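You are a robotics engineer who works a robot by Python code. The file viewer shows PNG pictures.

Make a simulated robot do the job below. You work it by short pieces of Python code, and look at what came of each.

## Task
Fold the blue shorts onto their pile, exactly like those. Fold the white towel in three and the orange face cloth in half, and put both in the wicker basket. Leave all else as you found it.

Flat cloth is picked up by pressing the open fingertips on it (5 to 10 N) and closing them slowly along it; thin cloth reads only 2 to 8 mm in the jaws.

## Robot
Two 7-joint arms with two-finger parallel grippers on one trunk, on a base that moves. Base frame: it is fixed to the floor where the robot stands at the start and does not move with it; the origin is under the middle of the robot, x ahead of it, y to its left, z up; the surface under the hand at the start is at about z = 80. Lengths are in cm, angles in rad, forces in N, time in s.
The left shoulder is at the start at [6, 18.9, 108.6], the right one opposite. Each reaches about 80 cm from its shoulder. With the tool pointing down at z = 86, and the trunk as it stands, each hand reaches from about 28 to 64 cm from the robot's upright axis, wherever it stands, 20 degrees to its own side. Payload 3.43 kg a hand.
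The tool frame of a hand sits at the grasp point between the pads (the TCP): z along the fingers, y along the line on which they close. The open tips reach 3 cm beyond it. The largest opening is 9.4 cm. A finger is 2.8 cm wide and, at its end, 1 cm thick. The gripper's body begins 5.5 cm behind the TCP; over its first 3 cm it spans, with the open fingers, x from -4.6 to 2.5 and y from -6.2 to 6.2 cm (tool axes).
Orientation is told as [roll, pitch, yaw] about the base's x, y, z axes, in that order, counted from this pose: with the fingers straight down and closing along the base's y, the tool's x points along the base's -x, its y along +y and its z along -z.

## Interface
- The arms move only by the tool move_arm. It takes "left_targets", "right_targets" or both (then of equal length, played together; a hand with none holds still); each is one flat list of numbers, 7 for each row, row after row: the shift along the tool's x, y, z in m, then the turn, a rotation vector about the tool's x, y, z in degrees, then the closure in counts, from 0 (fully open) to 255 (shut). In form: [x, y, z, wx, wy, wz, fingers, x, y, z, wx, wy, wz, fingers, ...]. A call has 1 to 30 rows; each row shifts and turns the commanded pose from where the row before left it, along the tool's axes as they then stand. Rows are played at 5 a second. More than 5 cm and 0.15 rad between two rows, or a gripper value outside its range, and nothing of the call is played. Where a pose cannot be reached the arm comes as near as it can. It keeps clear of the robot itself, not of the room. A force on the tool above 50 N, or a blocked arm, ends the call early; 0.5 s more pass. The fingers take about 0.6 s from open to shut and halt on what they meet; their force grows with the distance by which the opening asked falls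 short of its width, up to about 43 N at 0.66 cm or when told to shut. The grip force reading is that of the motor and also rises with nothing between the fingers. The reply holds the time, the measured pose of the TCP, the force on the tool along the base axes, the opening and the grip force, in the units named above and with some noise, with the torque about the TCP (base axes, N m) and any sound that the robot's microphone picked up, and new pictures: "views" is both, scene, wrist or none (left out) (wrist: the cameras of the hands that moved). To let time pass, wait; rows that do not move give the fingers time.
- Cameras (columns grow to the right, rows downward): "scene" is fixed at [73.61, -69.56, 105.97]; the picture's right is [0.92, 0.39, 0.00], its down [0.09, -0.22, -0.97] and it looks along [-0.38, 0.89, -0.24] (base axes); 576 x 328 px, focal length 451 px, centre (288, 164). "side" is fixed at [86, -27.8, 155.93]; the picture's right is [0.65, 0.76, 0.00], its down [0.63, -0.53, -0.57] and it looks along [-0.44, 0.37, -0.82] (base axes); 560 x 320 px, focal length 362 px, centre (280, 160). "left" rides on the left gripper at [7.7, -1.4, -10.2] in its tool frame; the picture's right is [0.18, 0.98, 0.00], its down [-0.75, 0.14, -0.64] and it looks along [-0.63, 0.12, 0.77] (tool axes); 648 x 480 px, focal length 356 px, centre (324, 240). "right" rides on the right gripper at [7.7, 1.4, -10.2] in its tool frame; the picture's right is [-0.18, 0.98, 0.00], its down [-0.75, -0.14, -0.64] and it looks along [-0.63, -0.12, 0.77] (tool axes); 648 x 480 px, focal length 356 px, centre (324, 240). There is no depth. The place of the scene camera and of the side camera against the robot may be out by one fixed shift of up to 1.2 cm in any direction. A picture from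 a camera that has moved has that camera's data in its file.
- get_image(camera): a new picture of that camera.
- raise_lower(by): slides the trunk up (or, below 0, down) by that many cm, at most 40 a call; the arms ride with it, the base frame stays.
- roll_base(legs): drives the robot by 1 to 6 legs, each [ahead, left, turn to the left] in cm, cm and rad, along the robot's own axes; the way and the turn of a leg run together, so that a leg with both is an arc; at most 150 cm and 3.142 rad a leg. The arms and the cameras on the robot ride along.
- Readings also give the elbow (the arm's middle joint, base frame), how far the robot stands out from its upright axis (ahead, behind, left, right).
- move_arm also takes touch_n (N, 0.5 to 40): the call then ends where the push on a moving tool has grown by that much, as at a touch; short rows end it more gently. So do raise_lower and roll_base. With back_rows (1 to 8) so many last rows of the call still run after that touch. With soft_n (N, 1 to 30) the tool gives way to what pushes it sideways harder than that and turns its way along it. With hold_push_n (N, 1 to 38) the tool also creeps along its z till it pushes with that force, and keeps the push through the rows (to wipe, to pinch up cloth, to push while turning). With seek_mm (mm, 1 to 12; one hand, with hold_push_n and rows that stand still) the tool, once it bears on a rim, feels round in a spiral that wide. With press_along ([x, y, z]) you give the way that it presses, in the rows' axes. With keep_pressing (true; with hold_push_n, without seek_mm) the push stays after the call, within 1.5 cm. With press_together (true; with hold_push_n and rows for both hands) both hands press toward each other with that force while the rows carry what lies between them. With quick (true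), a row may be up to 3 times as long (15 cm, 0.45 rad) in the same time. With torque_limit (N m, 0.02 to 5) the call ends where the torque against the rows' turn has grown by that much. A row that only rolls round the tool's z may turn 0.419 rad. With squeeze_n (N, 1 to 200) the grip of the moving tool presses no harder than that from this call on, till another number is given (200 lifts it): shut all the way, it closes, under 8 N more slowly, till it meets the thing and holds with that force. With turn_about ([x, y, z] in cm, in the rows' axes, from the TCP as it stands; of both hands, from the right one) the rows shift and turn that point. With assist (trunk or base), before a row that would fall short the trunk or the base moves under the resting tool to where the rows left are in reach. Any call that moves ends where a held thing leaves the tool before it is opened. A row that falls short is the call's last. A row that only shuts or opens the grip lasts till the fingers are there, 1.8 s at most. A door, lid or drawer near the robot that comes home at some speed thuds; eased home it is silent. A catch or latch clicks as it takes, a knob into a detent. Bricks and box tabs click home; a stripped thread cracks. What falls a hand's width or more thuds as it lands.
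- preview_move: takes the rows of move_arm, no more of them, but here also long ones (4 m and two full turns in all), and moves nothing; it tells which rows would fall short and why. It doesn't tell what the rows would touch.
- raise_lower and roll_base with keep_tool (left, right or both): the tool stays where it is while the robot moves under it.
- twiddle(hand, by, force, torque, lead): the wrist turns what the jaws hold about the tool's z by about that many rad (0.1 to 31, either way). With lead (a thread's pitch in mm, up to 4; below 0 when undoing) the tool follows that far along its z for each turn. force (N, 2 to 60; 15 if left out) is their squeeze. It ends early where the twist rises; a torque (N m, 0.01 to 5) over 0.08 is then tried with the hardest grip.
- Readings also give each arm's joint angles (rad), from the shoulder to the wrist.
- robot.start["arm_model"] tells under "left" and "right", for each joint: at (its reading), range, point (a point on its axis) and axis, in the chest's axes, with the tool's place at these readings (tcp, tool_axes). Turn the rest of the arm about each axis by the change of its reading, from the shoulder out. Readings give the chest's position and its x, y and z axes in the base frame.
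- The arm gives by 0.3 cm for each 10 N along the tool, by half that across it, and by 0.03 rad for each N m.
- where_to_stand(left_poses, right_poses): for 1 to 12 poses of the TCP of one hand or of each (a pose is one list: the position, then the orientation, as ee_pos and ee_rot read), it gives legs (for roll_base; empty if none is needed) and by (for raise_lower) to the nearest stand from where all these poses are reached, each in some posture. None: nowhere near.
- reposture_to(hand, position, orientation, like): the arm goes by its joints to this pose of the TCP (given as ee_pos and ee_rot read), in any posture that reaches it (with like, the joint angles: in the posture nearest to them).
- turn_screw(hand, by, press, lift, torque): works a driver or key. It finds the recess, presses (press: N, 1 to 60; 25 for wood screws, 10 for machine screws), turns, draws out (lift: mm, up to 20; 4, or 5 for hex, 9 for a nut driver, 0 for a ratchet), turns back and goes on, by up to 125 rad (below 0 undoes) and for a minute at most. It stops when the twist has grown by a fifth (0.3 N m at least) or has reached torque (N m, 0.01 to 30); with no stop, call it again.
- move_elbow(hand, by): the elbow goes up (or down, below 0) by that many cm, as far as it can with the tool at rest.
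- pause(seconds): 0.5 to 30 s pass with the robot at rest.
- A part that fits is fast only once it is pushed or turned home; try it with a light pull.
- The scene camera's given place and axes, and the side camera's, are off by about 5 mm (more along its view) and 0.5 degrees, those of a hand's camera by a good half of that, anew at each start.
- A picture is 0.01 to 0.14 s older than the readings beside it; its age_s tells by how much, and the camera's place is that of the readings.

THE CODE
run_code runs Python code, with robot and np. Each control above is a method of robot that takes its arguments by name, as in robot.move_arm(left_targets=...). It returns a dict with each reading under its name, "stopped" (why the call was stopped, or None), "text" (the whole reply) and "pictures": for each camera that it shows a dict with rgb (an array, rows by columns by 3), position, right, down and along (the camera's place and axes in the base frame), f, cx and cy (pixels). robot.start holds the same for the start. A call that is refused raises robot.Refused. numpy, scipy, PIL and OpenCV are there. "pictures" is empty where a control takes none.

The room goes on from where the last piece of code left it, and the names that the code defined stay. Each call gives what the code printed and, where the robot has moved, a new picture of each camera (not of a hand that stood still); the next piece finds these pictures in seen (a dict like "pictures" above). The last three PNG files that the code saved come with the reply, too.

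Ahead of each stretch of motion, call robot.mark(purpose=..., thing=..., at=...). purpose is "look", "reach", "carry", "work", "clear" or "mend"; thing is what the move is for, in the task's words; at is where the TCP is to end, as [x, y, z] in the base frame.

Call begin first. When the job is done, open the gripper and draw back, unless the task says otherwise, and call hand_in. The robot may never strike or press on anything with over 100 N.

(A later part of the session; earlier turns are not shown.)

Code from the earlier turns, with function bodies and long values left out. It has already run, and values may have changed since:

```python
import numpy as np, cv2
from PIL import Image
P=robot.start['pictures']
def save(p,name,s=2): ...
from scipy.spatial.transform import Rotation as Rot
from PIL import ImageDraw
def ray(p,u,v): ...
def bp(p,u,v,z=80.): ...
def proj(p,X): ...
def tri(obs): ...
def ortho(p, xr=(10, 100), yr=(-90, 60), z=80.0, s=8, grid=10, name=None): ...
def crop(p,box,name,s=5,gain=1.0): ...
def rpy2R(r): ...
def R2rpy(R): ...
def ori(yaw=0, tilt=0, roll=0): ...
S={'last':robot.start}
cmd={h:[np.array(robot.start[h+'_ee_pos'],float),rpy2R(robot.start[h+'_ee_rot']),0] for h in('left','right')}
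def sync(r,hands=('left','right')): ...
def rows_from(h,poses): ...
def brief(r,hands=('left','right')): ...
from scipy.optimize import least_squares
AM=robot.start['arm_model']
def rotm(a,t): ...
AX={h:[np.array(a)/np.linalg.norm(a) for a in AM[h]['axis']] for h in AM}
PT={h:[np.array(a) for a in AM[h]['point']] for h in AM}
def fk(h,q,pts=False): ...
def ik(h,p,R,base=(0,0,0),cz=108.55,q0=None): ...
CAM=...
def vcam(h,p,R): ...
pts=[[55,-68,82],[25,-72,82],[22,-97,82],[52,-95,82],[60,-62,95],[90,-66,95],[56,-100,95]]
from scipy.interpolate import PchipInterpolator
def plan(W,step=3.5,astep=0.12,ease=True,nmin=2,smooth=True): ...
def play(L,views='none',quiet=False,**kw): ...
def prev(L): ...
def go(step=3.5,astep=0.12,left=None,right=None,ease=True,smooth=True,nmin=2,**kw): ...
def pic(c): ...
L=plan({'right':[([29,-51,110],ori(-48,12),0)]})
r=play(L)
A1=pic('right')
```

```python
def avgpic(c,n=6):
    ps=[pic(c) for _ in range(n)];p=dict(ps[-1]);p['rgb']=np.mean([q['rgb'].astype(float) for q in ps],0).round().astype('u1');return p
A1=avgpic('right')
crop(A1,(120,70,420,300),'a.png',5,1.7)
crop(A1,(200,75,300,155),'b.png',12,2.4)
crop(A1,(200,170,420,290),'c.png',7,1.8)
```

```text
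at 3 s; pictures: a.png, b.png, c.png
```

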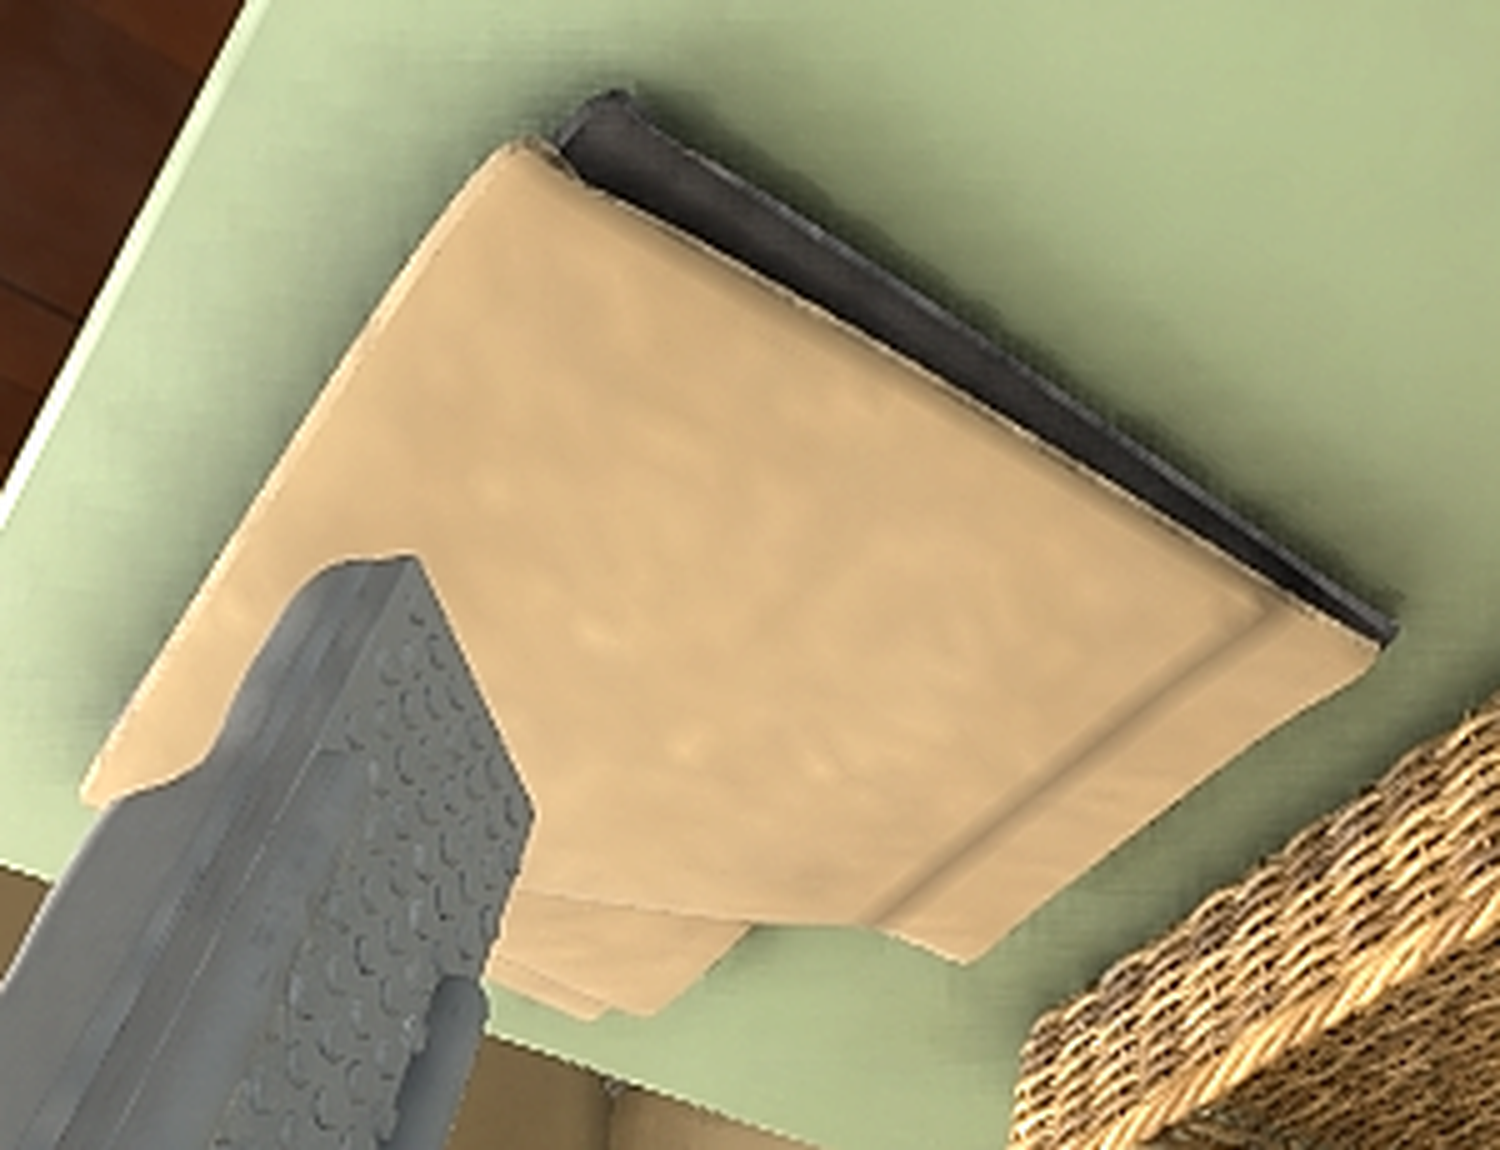

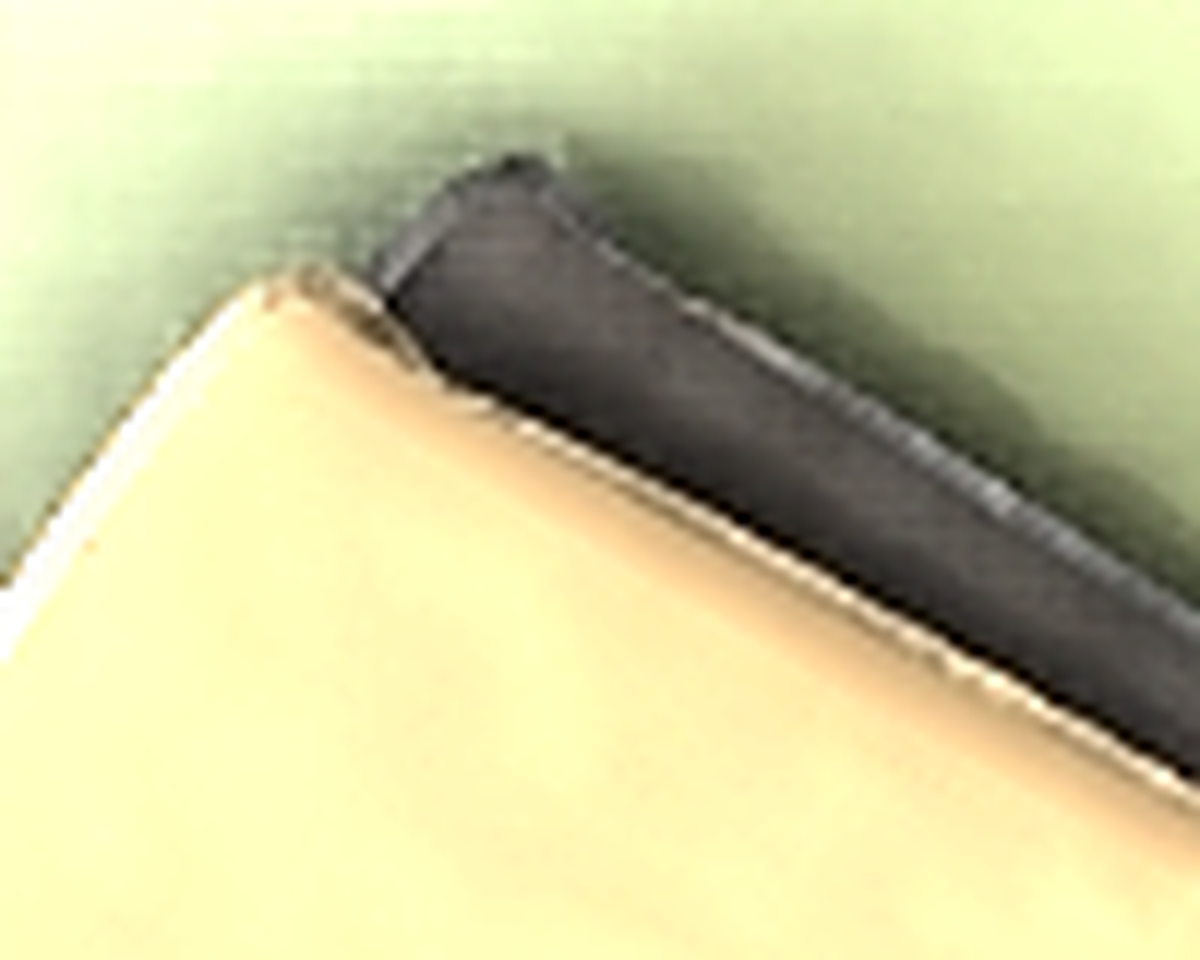

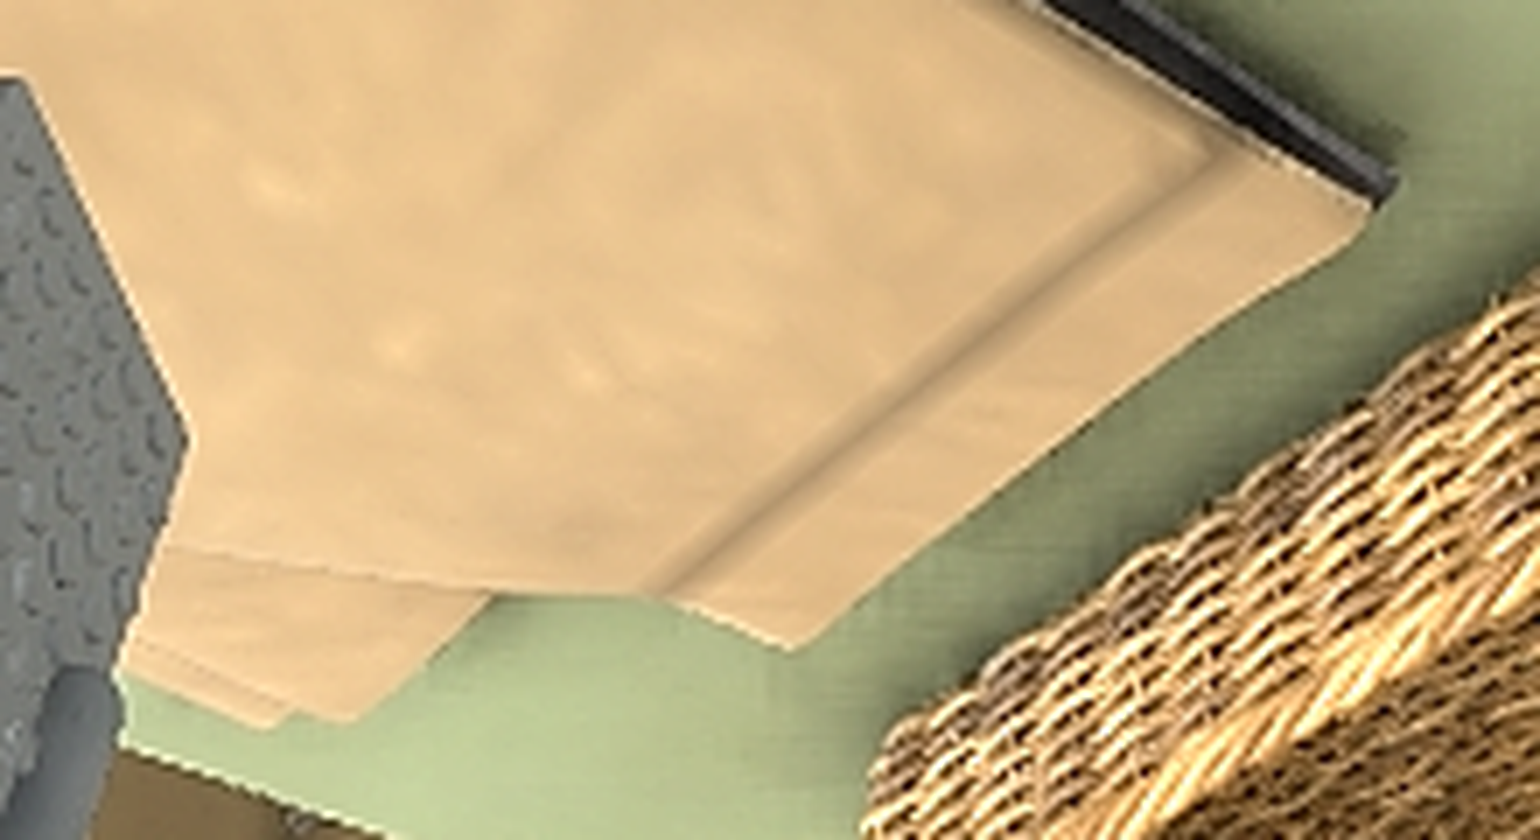

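```python
sd=avgpic('side');sc=avgpic('scene')
crop(sd,(40,0,260,200),'a.png',6,1.8);crop(sc,(0,60,220,300),'b.png',5,1.8)
TH=np.radians(-8.1)
eu=np.array([np.cos(TH),np.sin(TH),0]);ev=np.array([-np.sin(TH),np.cos(TH),0])
def UV(p): return np.round([np.dot(p,eu),np.dot(p,ev),p[2]],1)
def W(u,v,z): return eu*u+ev*v+np.array([0,0,z])
# pile corner (far-left): dark and tan
print('dark',tri([(P['right'],36,290),(A1,120+1397/5,70+630/5)]))
print('tan',tri([(P['right'],22,293),(A1,120+1382/5,70+650/5)]))
for n,(u,v) in dict(waistL=(1382,650),waistR=(967,962),foldL=(520,140),foldR=(82,795),hem1=(650,1016),hem2=(592,1020),darkfold=(625,92)).items():
    print(n,[UV(bp(A1,120+u/5,70+v/5,z)).tolist() for z in(81,82,83,84)])
for n,(u,v) in dict(tabcorner=(181,463),tabedge=(412,0),hemin=(1069,156),hemin2=(1122,229),hemfar=(1269,421),basket1=(1065,266)).items():
    print(n,UV(bp(A1,u/2,v/2,80)),UV(bp(A1,u/2,v/2,80.7)))
for n,(u,v) in dict(c1=(1149,192),c2=(0,722),c3=(1680,637),far=(1640,960),far2=(1680,925)).items(): print(n,UV(bp(sd,u/3,v/3,80)))
```

```text
dark (array([ 53.98419789, -68.01524022,  80.91909427]), [[0.1, 0.5], [-0.3, -0.3]])
tan (array([ 52.48576241, -67.49349573,  82.89459744]), [[0.1, 0.7], [-0.5, -0.4]])
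waistL [[63.3, -60.5, 81.0], [62.4, -60.0, 82.0], [61.5, -59.4, 83.0], [60.6, -58.8, 84.0]]
waistR [[63.5, -80.8, 81.0], [62.6, -79.7, 82.0], [61.7, -78.6, 83.0], [60.8, -77.5, 84.0]]
foldL [[35.6, -61.6, 81.0], [35.4, -61.0, 82.0], [35.2, -60.4, 83.0], [35.0, -59.8, 84.0]]
foldR [[35.2, -90.1, 81.0], [35.1, -88.7, 82.0], [34.9, -87.3, 83.0], [34.8, -86.0, 84.0]]
hem1 [[56.1, -90.7, 81.0], [55.3, -89.3, 82.0], [54.6, -88.0, 83.0], [53.9, -86.6, 84.0]]
hem2 [[54.4, -92.2, 81.0], [53.8, -90.8, 82.0], [53.1, -89.4, 83.0], [52.4, -88.0, 84.0]]
darkfold [[36.8, -59.1, 81.0], [36.6, -58.6, 82.0], [36.4, -58.1, 83.0], [36.2, -57.5, 84.0]]
tabcorner [ 29.9 -96.4  80. ] [ 29.8 -95.4  80.7]
tabedge [ 29.9 -54.4  80. ] [ 29.9 -54.1  80.7]
hemin [ 61.8 -38.4  80. ] [ 61.2 -38.4  80.7]
hemin2 [ 69.2 -38.5  80. ] [ 68.4 -38.5  80.7]
hemfar [ 98.1 -38.4  80. ] [ 96.9 -38.4  80.7]
basket1 [ 69. -42.  80.] [ 68.3 -42.   80.7]
c1 [29.9 60.  80. ]
c2 [ 29.5 -51.3  80. ]
c3 [91.1 60.2 80. ]
far [104.   36.8  80. ]
far2 [104.1  40.9  80. ]
at 3 s; pictures: a.png, b.png
```

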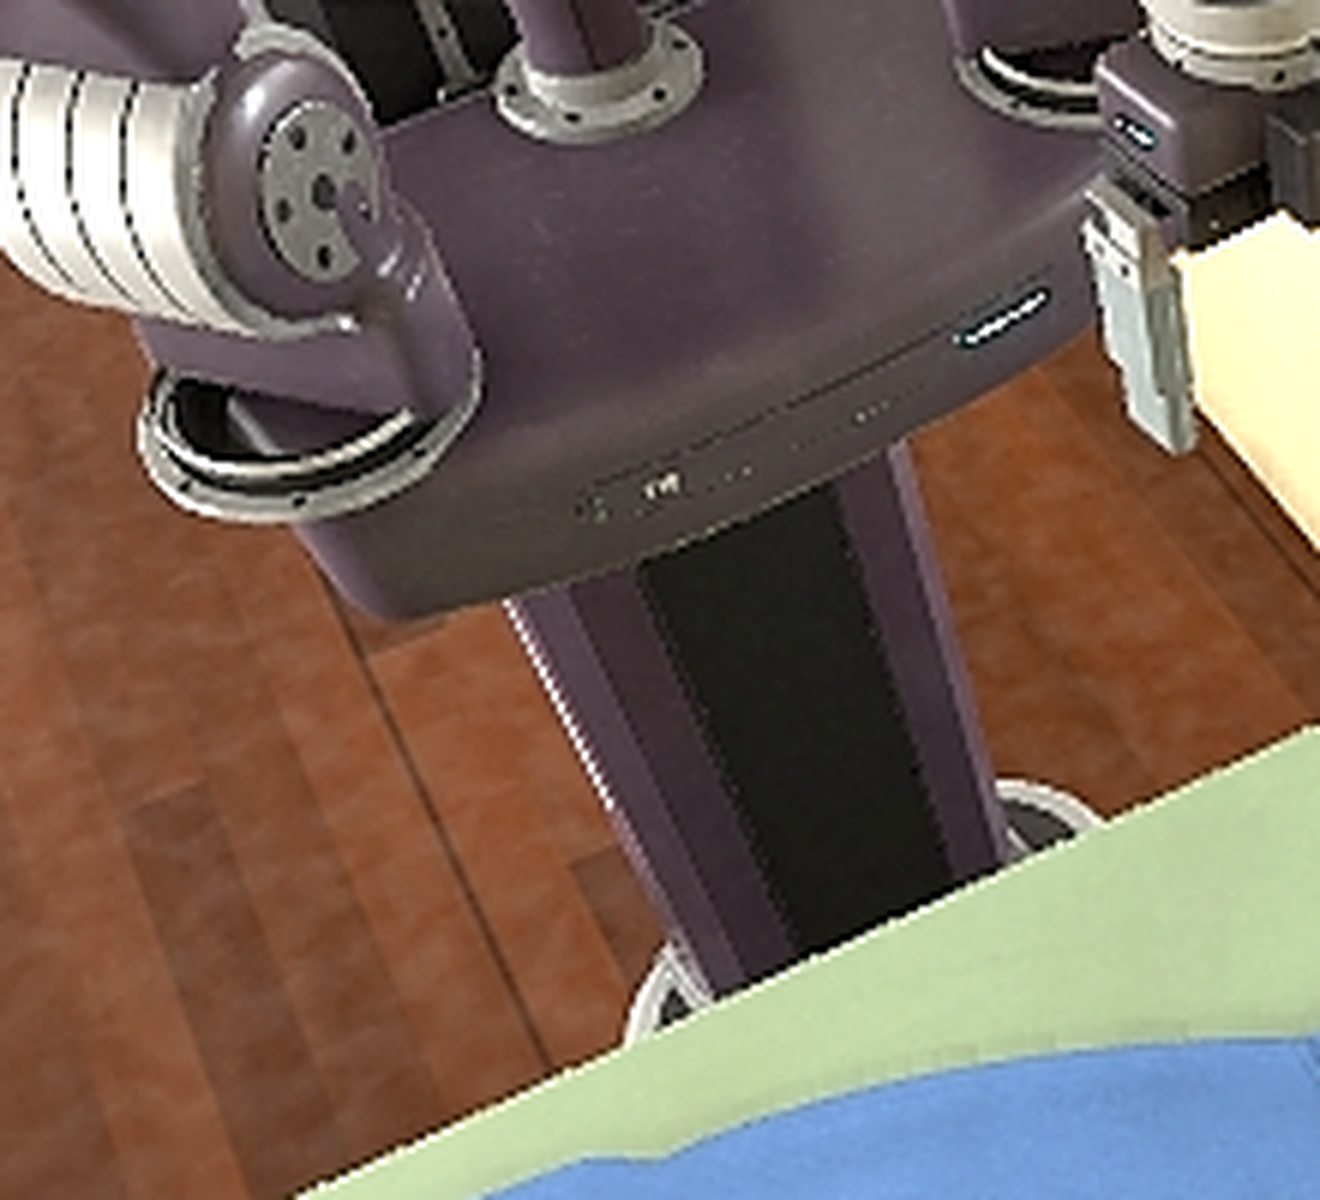

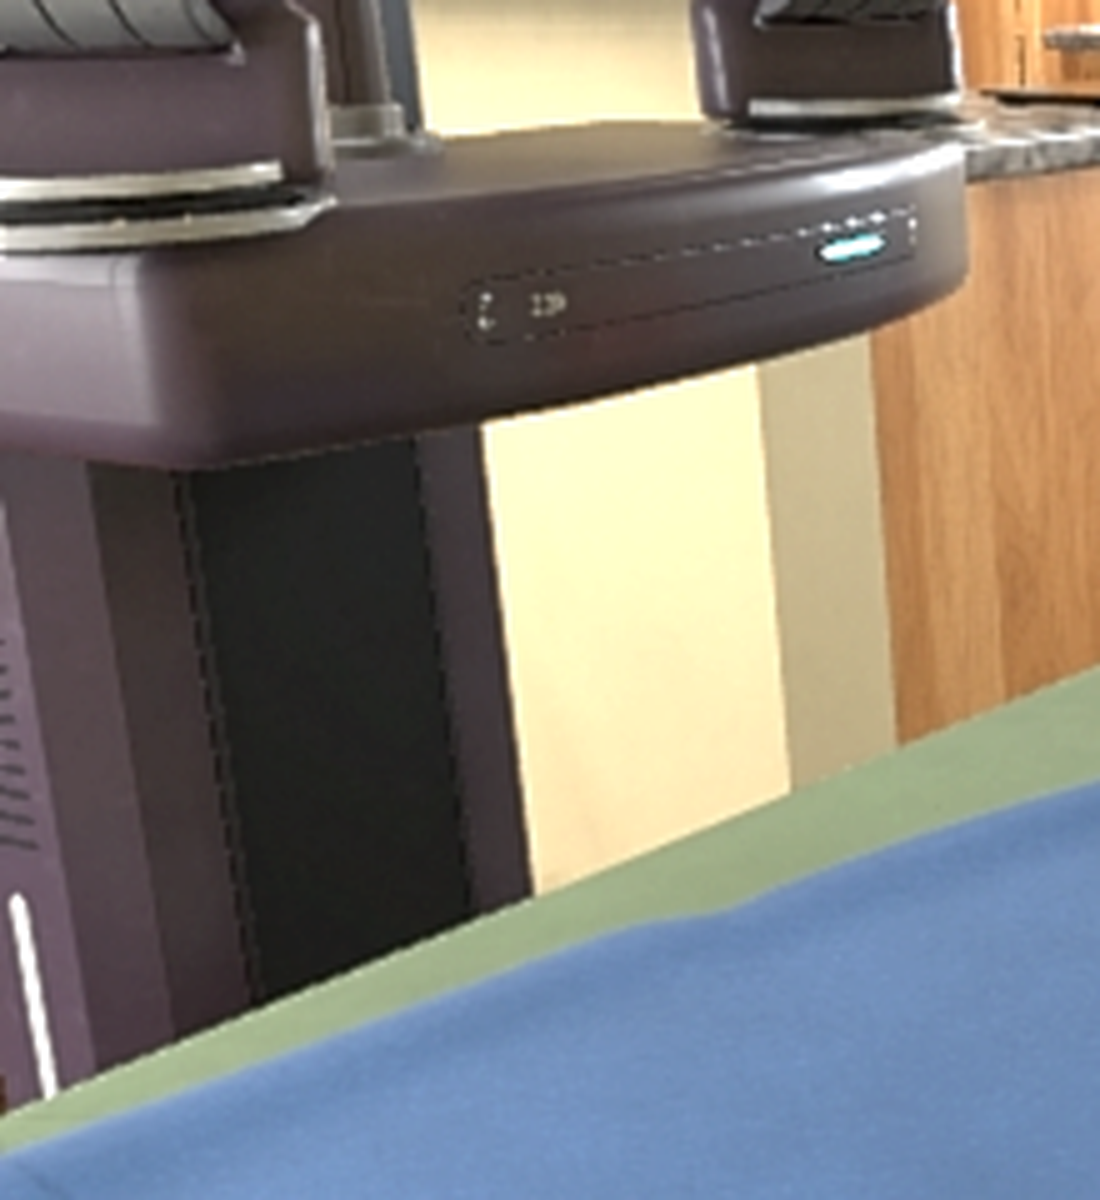

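```python
def vline(obs):
    A=[];b=[]
    for p,u,v in obs:
        d=ray(p,u,v)[:2];n=np.array([-d[1],d[0]]);A.append(n);b.append(n@np.array(p['position'])[:2])
    return np.linalg.lstsq(np.array(A),np.array(b),rcond=None)[0]
print('black R',vline([(sd,40+715/6,760/6),(sc,220/5,60+730/5)]))
print('black L',vline([(sd,40+890/6,680/6),(sc,440/5,60+660/5)]))
print('led',tri([(sd,40+1003/6,317/6),(sc,850/5,60+247/5)]))
print('chest corner low',tri([(sd,40+400/6,620/6),(sc,210/5,60+468/5)]))
def orthoT(p,ur=(20,110),vr=(-100,65),z=80.,s=8,grid=10,name=None,gain=1.):
    us=ur[1]-(np.arange(int((ur[1]-ur[0])*s))+.5)/s; vs=vr[1]-(np.arange(int((vr[1]-vr[0])*s))+.5)/s
    U,V=np.meshgrid(us,vs,indexing='ij'); X=U[...,None]*eu+V[...,None]*ev+np.array([0,0,z])
    uv,a=proj(p,X); uv[a<=0]=-100
    im=cv2.remap(p['rgb'],(uv[...,0]-.5).astype('f4'),(uv[...,1]-.5).astype('f4'),cv2.INTER_CUBIC)
    im=Image.fromarray(np.clip(im*float(gain),0,255).astype('u1'))
    if grid:
        d=ImageDraw.Draw(im,'RGBA')
        for x in np.arange(np.ceil(ur[0]/grid)*grid,ur[1]+.01,grid):
            r=(ur[1]-x)*s; d.line([(0,r),(im.width,r)],fill=(255,255,0,60)); d.text((2,r+1),'u%d'%x,fill=(255,255,0,255))
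        for y in np.arange(np.ceil(vr[0]/grid)*grid,vr[1]+.01,grid):
            c=(vr[1]-y)*s; d.line([(c,0),(c,im.height)],fill=(255,255,0,60)); d.text((c+2,2),'v%d'%y,fill=(255,255,0,255))
    if name: im.save(name)
    return im
orthoT(sd,vr=(-55,65),z=80.6,s=11,name='a.png',gain=1.3);orthoT(A1,vr=(-105,-25),z=83,s=11,name='b.png',gain=1.5);orthoT(sc,vr=(-55,65),z=80.6,s=11,name='c.png',gain=1.3)
```

```text
black R [-10.01437932  -5.63926447]
black L [-10.71833495   6.94582302]
led (array([14.18793427,  7.77081018, 94.12915835]), [[0.0, -0.0], [-0.0, -0.0]])
chest corner low (array([  9.66264822, -19.84300641,  90.04425359]), [[0.4, 0.2], [-0.5, -0.3]])
at 3 s; pictures: a.png, b.png, c.png
```

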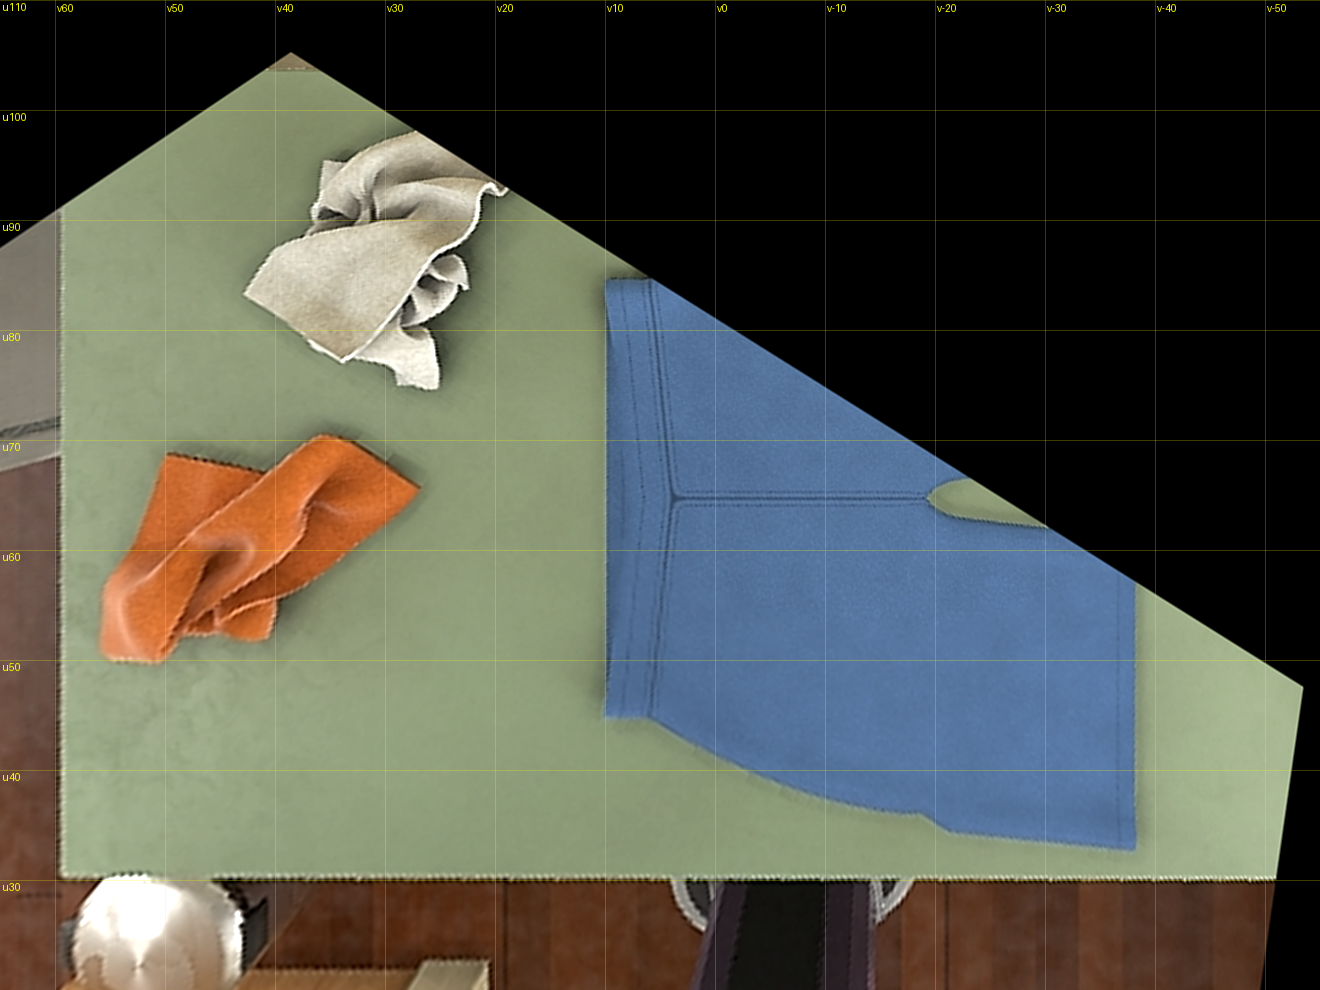

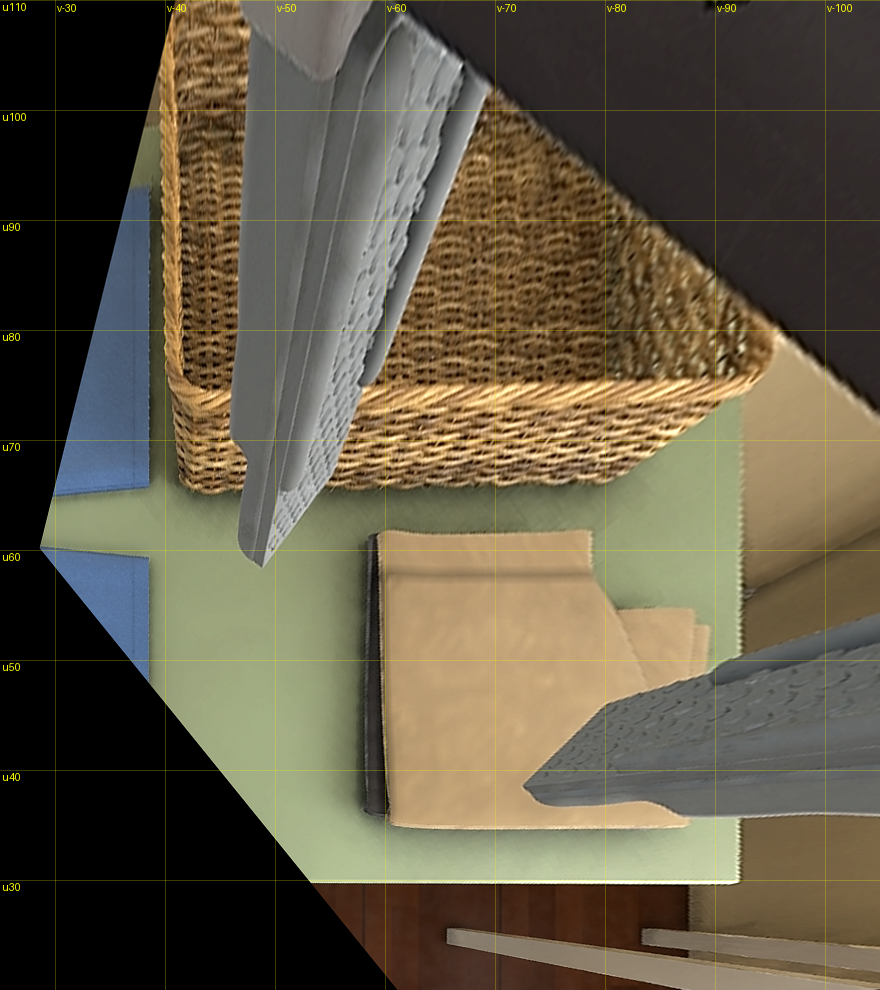

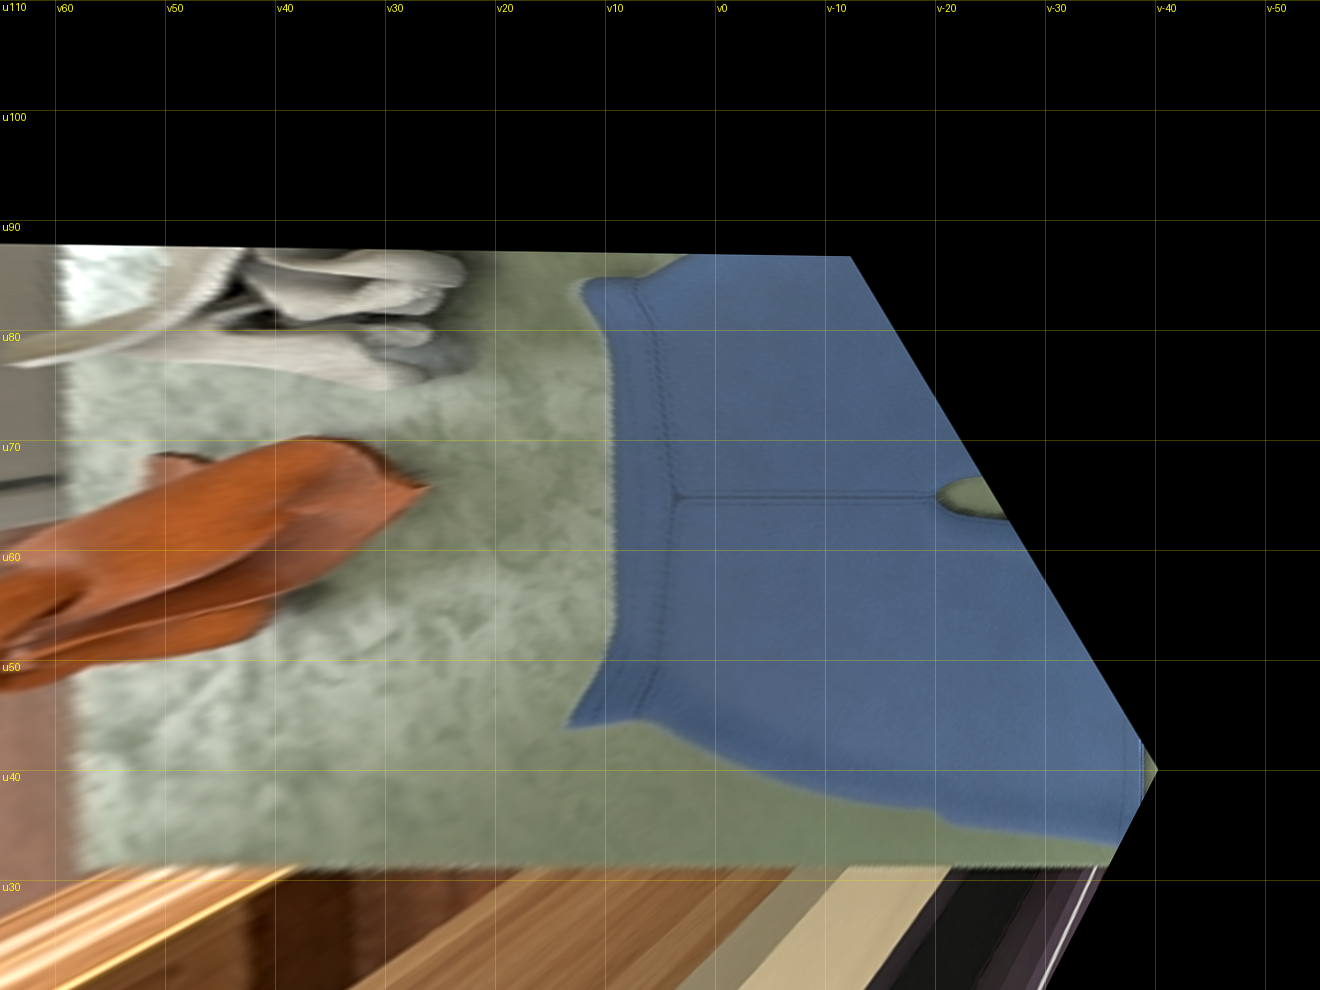

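```python
print('frame R',vline([(sd,40+645/6,740/6),(sc,125/5,60+730/5)]),'frame L',vline([(sd,40+935/6,640/6),(sc,505/5,60+660/5)]))
for n,(u,v) in dict(f1=(205,152),f2=(125,368)).items(): print(n,UV(bp(A1,u/2,v/2,0)))
print('can',[UV(bp(sd,1044/3,188/3,z)).tolist() for z in (25,30,40)])
print('tableleg',UV(bp(P['left'],452,42,0)))
TD=np.degrees(TH)
def oT(yaw=0,tu=0,tv=0):
    # yaw against the table's axes; tu>0: fingers lean to point toward +u; tv>0: toward +v
    return Rot.from_rotvec(-ev*np.radians(tu)).as_matrix()@Rot.from_rotvec(eu*np.radians(tv)).as_matrix()@ori(TD+yaw)
def tip(u,v,z,R): return W(u,v,z)-3*R[:,2]
def baseT(u,v,th=0): p=W(u,v,0);return (p[0],p[1],TH+np.radians(th))
for cz in (108.5,112,116):
    print(cz)
    for ub,h,u,v,z,tu in [(36,'right',93,-33,80,0),(36,'right',93,-33,88,0),(36,'left',83,3.5,80,0),(36,'right',70,-33,100,20),(36,'left',68,3.5,93,20),(6,'right',70,-33,100,20),(6,'left',68,3.5,93,20),(6,'right',39,-33,82,35),(6,'left',49,3.5,82,35),(2,'right',39,-33,82,35)]:
        R=oT(-90,tu);q,e=ik(h,tip(u,v,z,R),R,baseT(ub,-14.5),cz);print('  ',ub,h,u,z,round(e,2),q.round(2))
```

```text
frame R [-11.72812625  -8.67021808] frame L [-10.30596725  10.50653054]
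f1 [  14.5 -128.     0. ]
f2 [  14.1 -189.     0. ]
can [[-23.9, 99.2, 25.0], [-19.6, 94.8, 30.0], [-11.0, 86.0, 40.0]]
tableleg [35.1 52.7 -0. ]
108.5
   36 right 93 80 0.0 [-0.01  1.02  0.13  1.2   0.    0.79  1.58]
   36 right 93 88 0.0 [-0.01  0.88  0.09  1.24  0.    0.93  1.58]
   36 left 83 80 0.0 [-0.02  0.66  0.4   1.59 -0.    0.49 -1.55]
   36 right 70 100 0.0 [-0.02 -0.29  0.31  2.38 -0.01  0.4   1.6 ]
   36 left 68 93 0.0 [-0.05 -0.12  0.34  2.55 -0.64  0.03 -0.89]
   6 right 70 100 0.0 [-0.01  0.72  0.04  1.22 -0.    0.81  1.58]
   6 left 68 93 0.0 [-0.02  0.68  0.19  1.34 -0.01  0.58 -1.54]
   6 right 39 82 0.0 [-0.03 -0.18  1.26  2.16  0.02 -0.71  1.58]
   6 left 49 82 1.05 [-0.08 -0.29  1.53  1.56 -2.84  0.26  1.35]
   2 right 39 82 0.0 [-0.02 -0.01  1.12  2.09  0.02 -0.66  1.57]
112
   36 right 93 80 0.0 [-0.01  1.1   0.13  1.17  0.    0.74  1.58]
   36 right 93 88 0.0 [-0.01  0.93  0.11  1.23  0.    0.86  1.58]
   36 left 83 80 0.0 [-0.02  0.75  0.42  1.55 -0.    0.43 -1.55]
   36 right 70 100 0.0 [-0.02 -0.27  0.45  2.37 -0.02  0.25  1.61]
   36 left 68 93 0.0 [-0.05 -0.29  0.79  2.31 -2.36  0.02  0.83]
   6 right 70 100 0.0 [-0.01  0.74  0.08  1.26 -0.    0.72  1.58]
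   6 left 68 93 0.0 [-0.02  0.73  0.22  1.35 -0.01  0.5  -1.54]
   6 right 39 82 0.0 [-0.03 -0.03  1.35  2.02  0.02 -0.82  1.58]
   6 left 49 82 1.33 [-0.09 -0.21  1.64  1.42 -2.84  0.31  1.36]
   2 right 39 82 0.0 [-0.02  0.12  1.19  1.98  0.02 -0.76  1.58]
116
   36 right 93 80 0.0 [-0.01  1.21  0.13  1.11  0.    0.7   1.58]
   36 right 93 88 0.0 [-0.01  1.01  0.13  1.21  0.    0.8   1.58]
   36 left 83 80 0.0 [-0.02  0.86  0.43  1.49 -0.    0.36 -1.55]
   36 right 70 100 0.0 [-0.02 -0.29  0.69  2.28 -0.05  0.12  1.63]
   36 left 68 93 0.0 [-0.05 -0.05  0.76  2.34  0.07 -0.26 -1.59]
   6 right 70 100 0.0 [-0.01  0.78  0.11  1.28 -0.    0.62  1.58]
   6 left 68 93 0.0 [-0.02  0.8   0.24  1.33 -0.02  0.42 -1.54]
   6 right 39 82 0.0 [-0.03  0.18  1.41  1.87  0.02 -0.92  1.58]
   6 left 49 82 0.0 [-0.04  0.37  1.13  1.7   0.04 -0.67 -1.57]
   2 right 39 82 0.0 [-0.02  0.3   1.23  1.85  0.01 -0.85  1.58]
at 3 s; pictures: none, as the robot has not moved
```

```python
def basenow(): return np.array(S['last']['robot x, y, heading'],float)
def leg_to(b):
    x,y,th=basenow();d=Rot.from_euler('z',-th).as_matrix()[:2,:2]@(np.array(b[:2])-[x,y]);t=b[2]-th
    if abs(t)>1e-4:
        V=np.array([[np.sin(t),-(1-np.cos(t))],[1-np.cos(t),np.sin(t)]])/t;d=np.linalg.solve(V,d)
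    return [float(d[0]),float(d[1]),float(t)]
def roll(u,v,th=0,**kw):
    r=robot.roll_base(legs=[leg_to(baseT(u,v,th))],**kw);S['last']=r;sync(r)
    b=basenow();print('base uv',UV([b[0],b[1],0]),np.degrees(b[2]-TH).round(1),'stopped',r['stopped'],'t',r['clock']);return r
def state():
    r=S['last']
    for h in('left','right'):
        R=rpy2R(r[h+'_ee_rot']);print(h,'tcp',UV(r[h+'_ee_pos']),'tip',UV(np.array(r[h+'_ee_pos'])+3*R[:,2]),'w',r[h+'_gripper_width'],'F',r[h+'_force'],'gf',r[h+'_grasp_force'])
    print('chest',r['chest position'])
robot.mark(purpose='reach',thing='blue shorts',at=W(93,-33,83).tolist())
r=roll(35,-14.5);state();print(r['text'][:300])
A2=avgpic('right',3);B2=avgpic('left',3)
orthoT(A2,vr=(-105,-25),ur=(40,125),z=80.5,s=10,name='a.png',gain=1.4);orthoT(B2,vr=(-50,50),ur=(50,115),z=80.6,s=11,name='b.png',gain=1.1)
```

```text
base uv [ 35.4 -13.8   0. ] -0.2 stopped None t 5.8
left tcp [ 69.6  -5.9 106. ] tip [ 69.6  -5.8 103. ] w 9.39 F [0.1, 0.0, 0.0] gf 0.1
right tcp [ 64.2 -64.9 110. ] tip [ 64.7 -65.3 107. ] w 9.39 F [0.2, -0.5, 0.1] gf 0.0
chest [33.13, -18.78, 108.54]
clock: 5.8
left_ee_pos: [68.08, -15.6, 106.03]
left_ee_rot: [0.002, -0.004, -0.145]
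left_force: [0.1, 0.0, 0.0]
left_ft_torque: [-0.01, 0.02, 0.0]
left_gripper_width: 9.39
left_grasp_force: 0.1
left_joint angles: [-0.367, -0.038, 0.237, 1.986, -0.002, 0.953, 0.367]
left_elbow: [46.78, -3.69, 139.28]
at 6 s; pictures: scene, right, left, side, a.png, b.png
```

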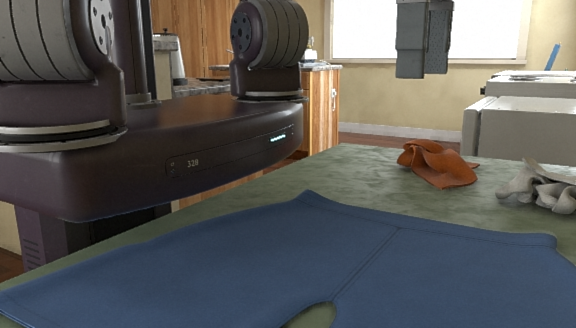

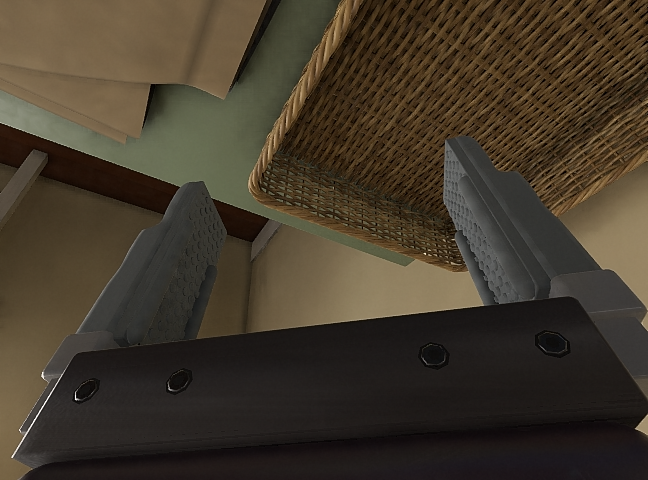

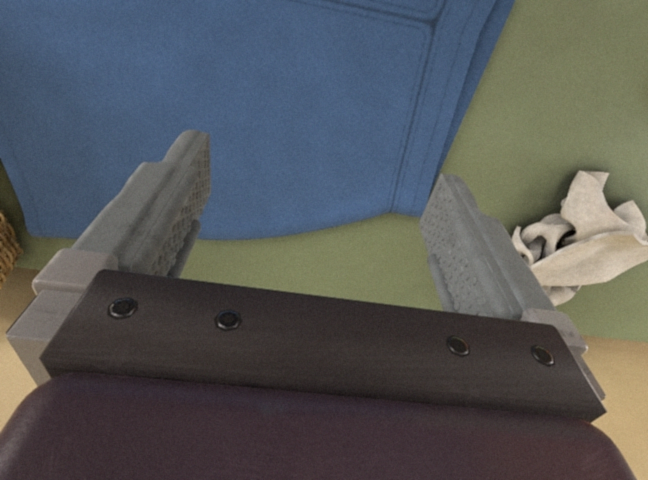

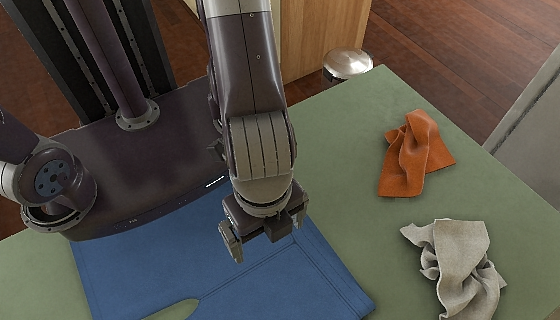

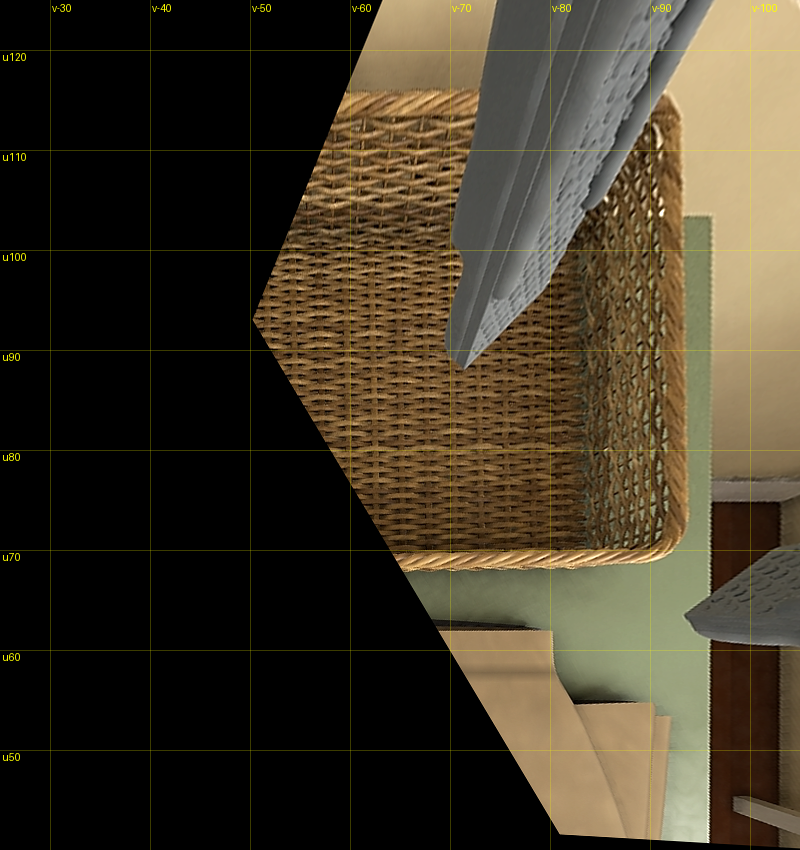

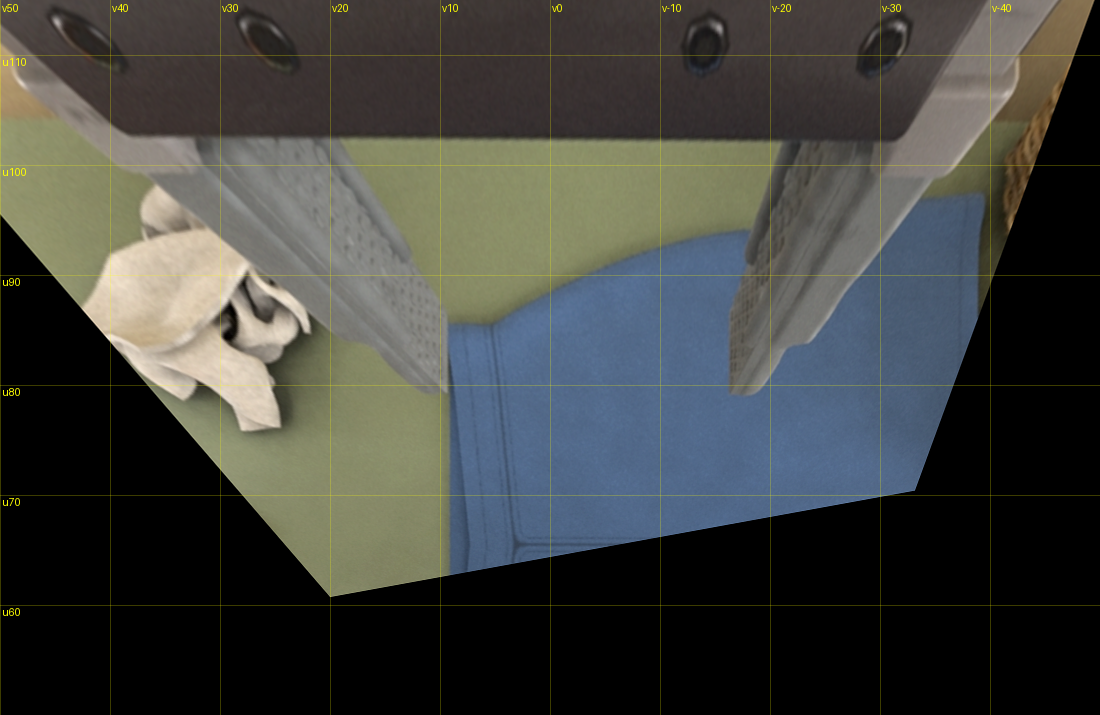

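```python
X,e=tri([(A1,322,315),(A2,252,190)]);print('rim corner',UV(X),e)
X,e=tri([(A1,120+967/5,70+962/5),(A2,224,99)]);print('waistR',UV(X),e)
X,e=tri([(A1,120+650/5,70+1016/5),(A2,140,137)]);print('hem1',UV(X),e)
def G(w): return 255*(1-w/9.4)
def wp(u,v,z,R,w): return (tip(u,v,z,R),R,G(w))
Rg=oT(-90)
L=plan({'right':[wp(83,-39,100,oT(-75,5),6),wp(92.8,-33,87,Rg,4.6)],'left':[wp(78,0,97,oT(-55),6),wp(82.8,3.2,87,Rg,4.6)]})
prev(L)
robot.mark(purpose='reach',thing='blue shorts',at=W(92.8,-33,83).tolist())
r=play(L);state()
A3=avgpic('right',3);B3=avgpic('left',3)
orthoT(A3,vr=(-55,-20),ur=(75,110),z=80.5,s=22,name='a.png',gain=1.4,grid=5);orthoT(B3,vr=(-18,17),ur=(65,100),z=80.6,s=22,name='b.png',gain=1.1,grid=5)
```

```text
rim corner [ 67.4 -83.5  89.4] [[0.1, -0.1], [-0.2, 0.2]]
waistR [ 61.7 -78.6  83. ] [[-0.1, 0.1], [0.1, -0.1]]
hem1 [ 54.9 -88.4  82.6] [[0.5, -0.4], [-0.8, 0.7]]
16 rows: every row is in reach
t 10.2 stopped None
  right [87.15, -45.76, 90.08] [-0.1, -0.2, -98.1] F [0.7, -0.1, -0.2] w 4.71 gf 0.1 q [0.003, 0.862, 0.168, 1.18, -0.005, 0.93, 1.569]
  left [82.37, -8.41, 90.01] [-0.1, -0.2, -98.1] F [0.0, -0.1, 0.0] w 4.6 gf 0.0 q [-0.04, 0.506, 0.361, 1.621, 0.007, 0.651, -1.534]
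left tcp [82.7  3.3 90. ] tip [82.7  3.3 87. ] w 4.6 F [0.0, -0.1, 0.0] gf 0.0
right tcp [ 92.7 -33.   90.1] tip [ 92.7 -33.   87.1] w 4.71 F [0.7, -0.1, -0.2] gf 0.1
chest [33.28, -18.67, 108.56]
at 10 s; pictures: scene, right, left, side, a.png, b.png
```

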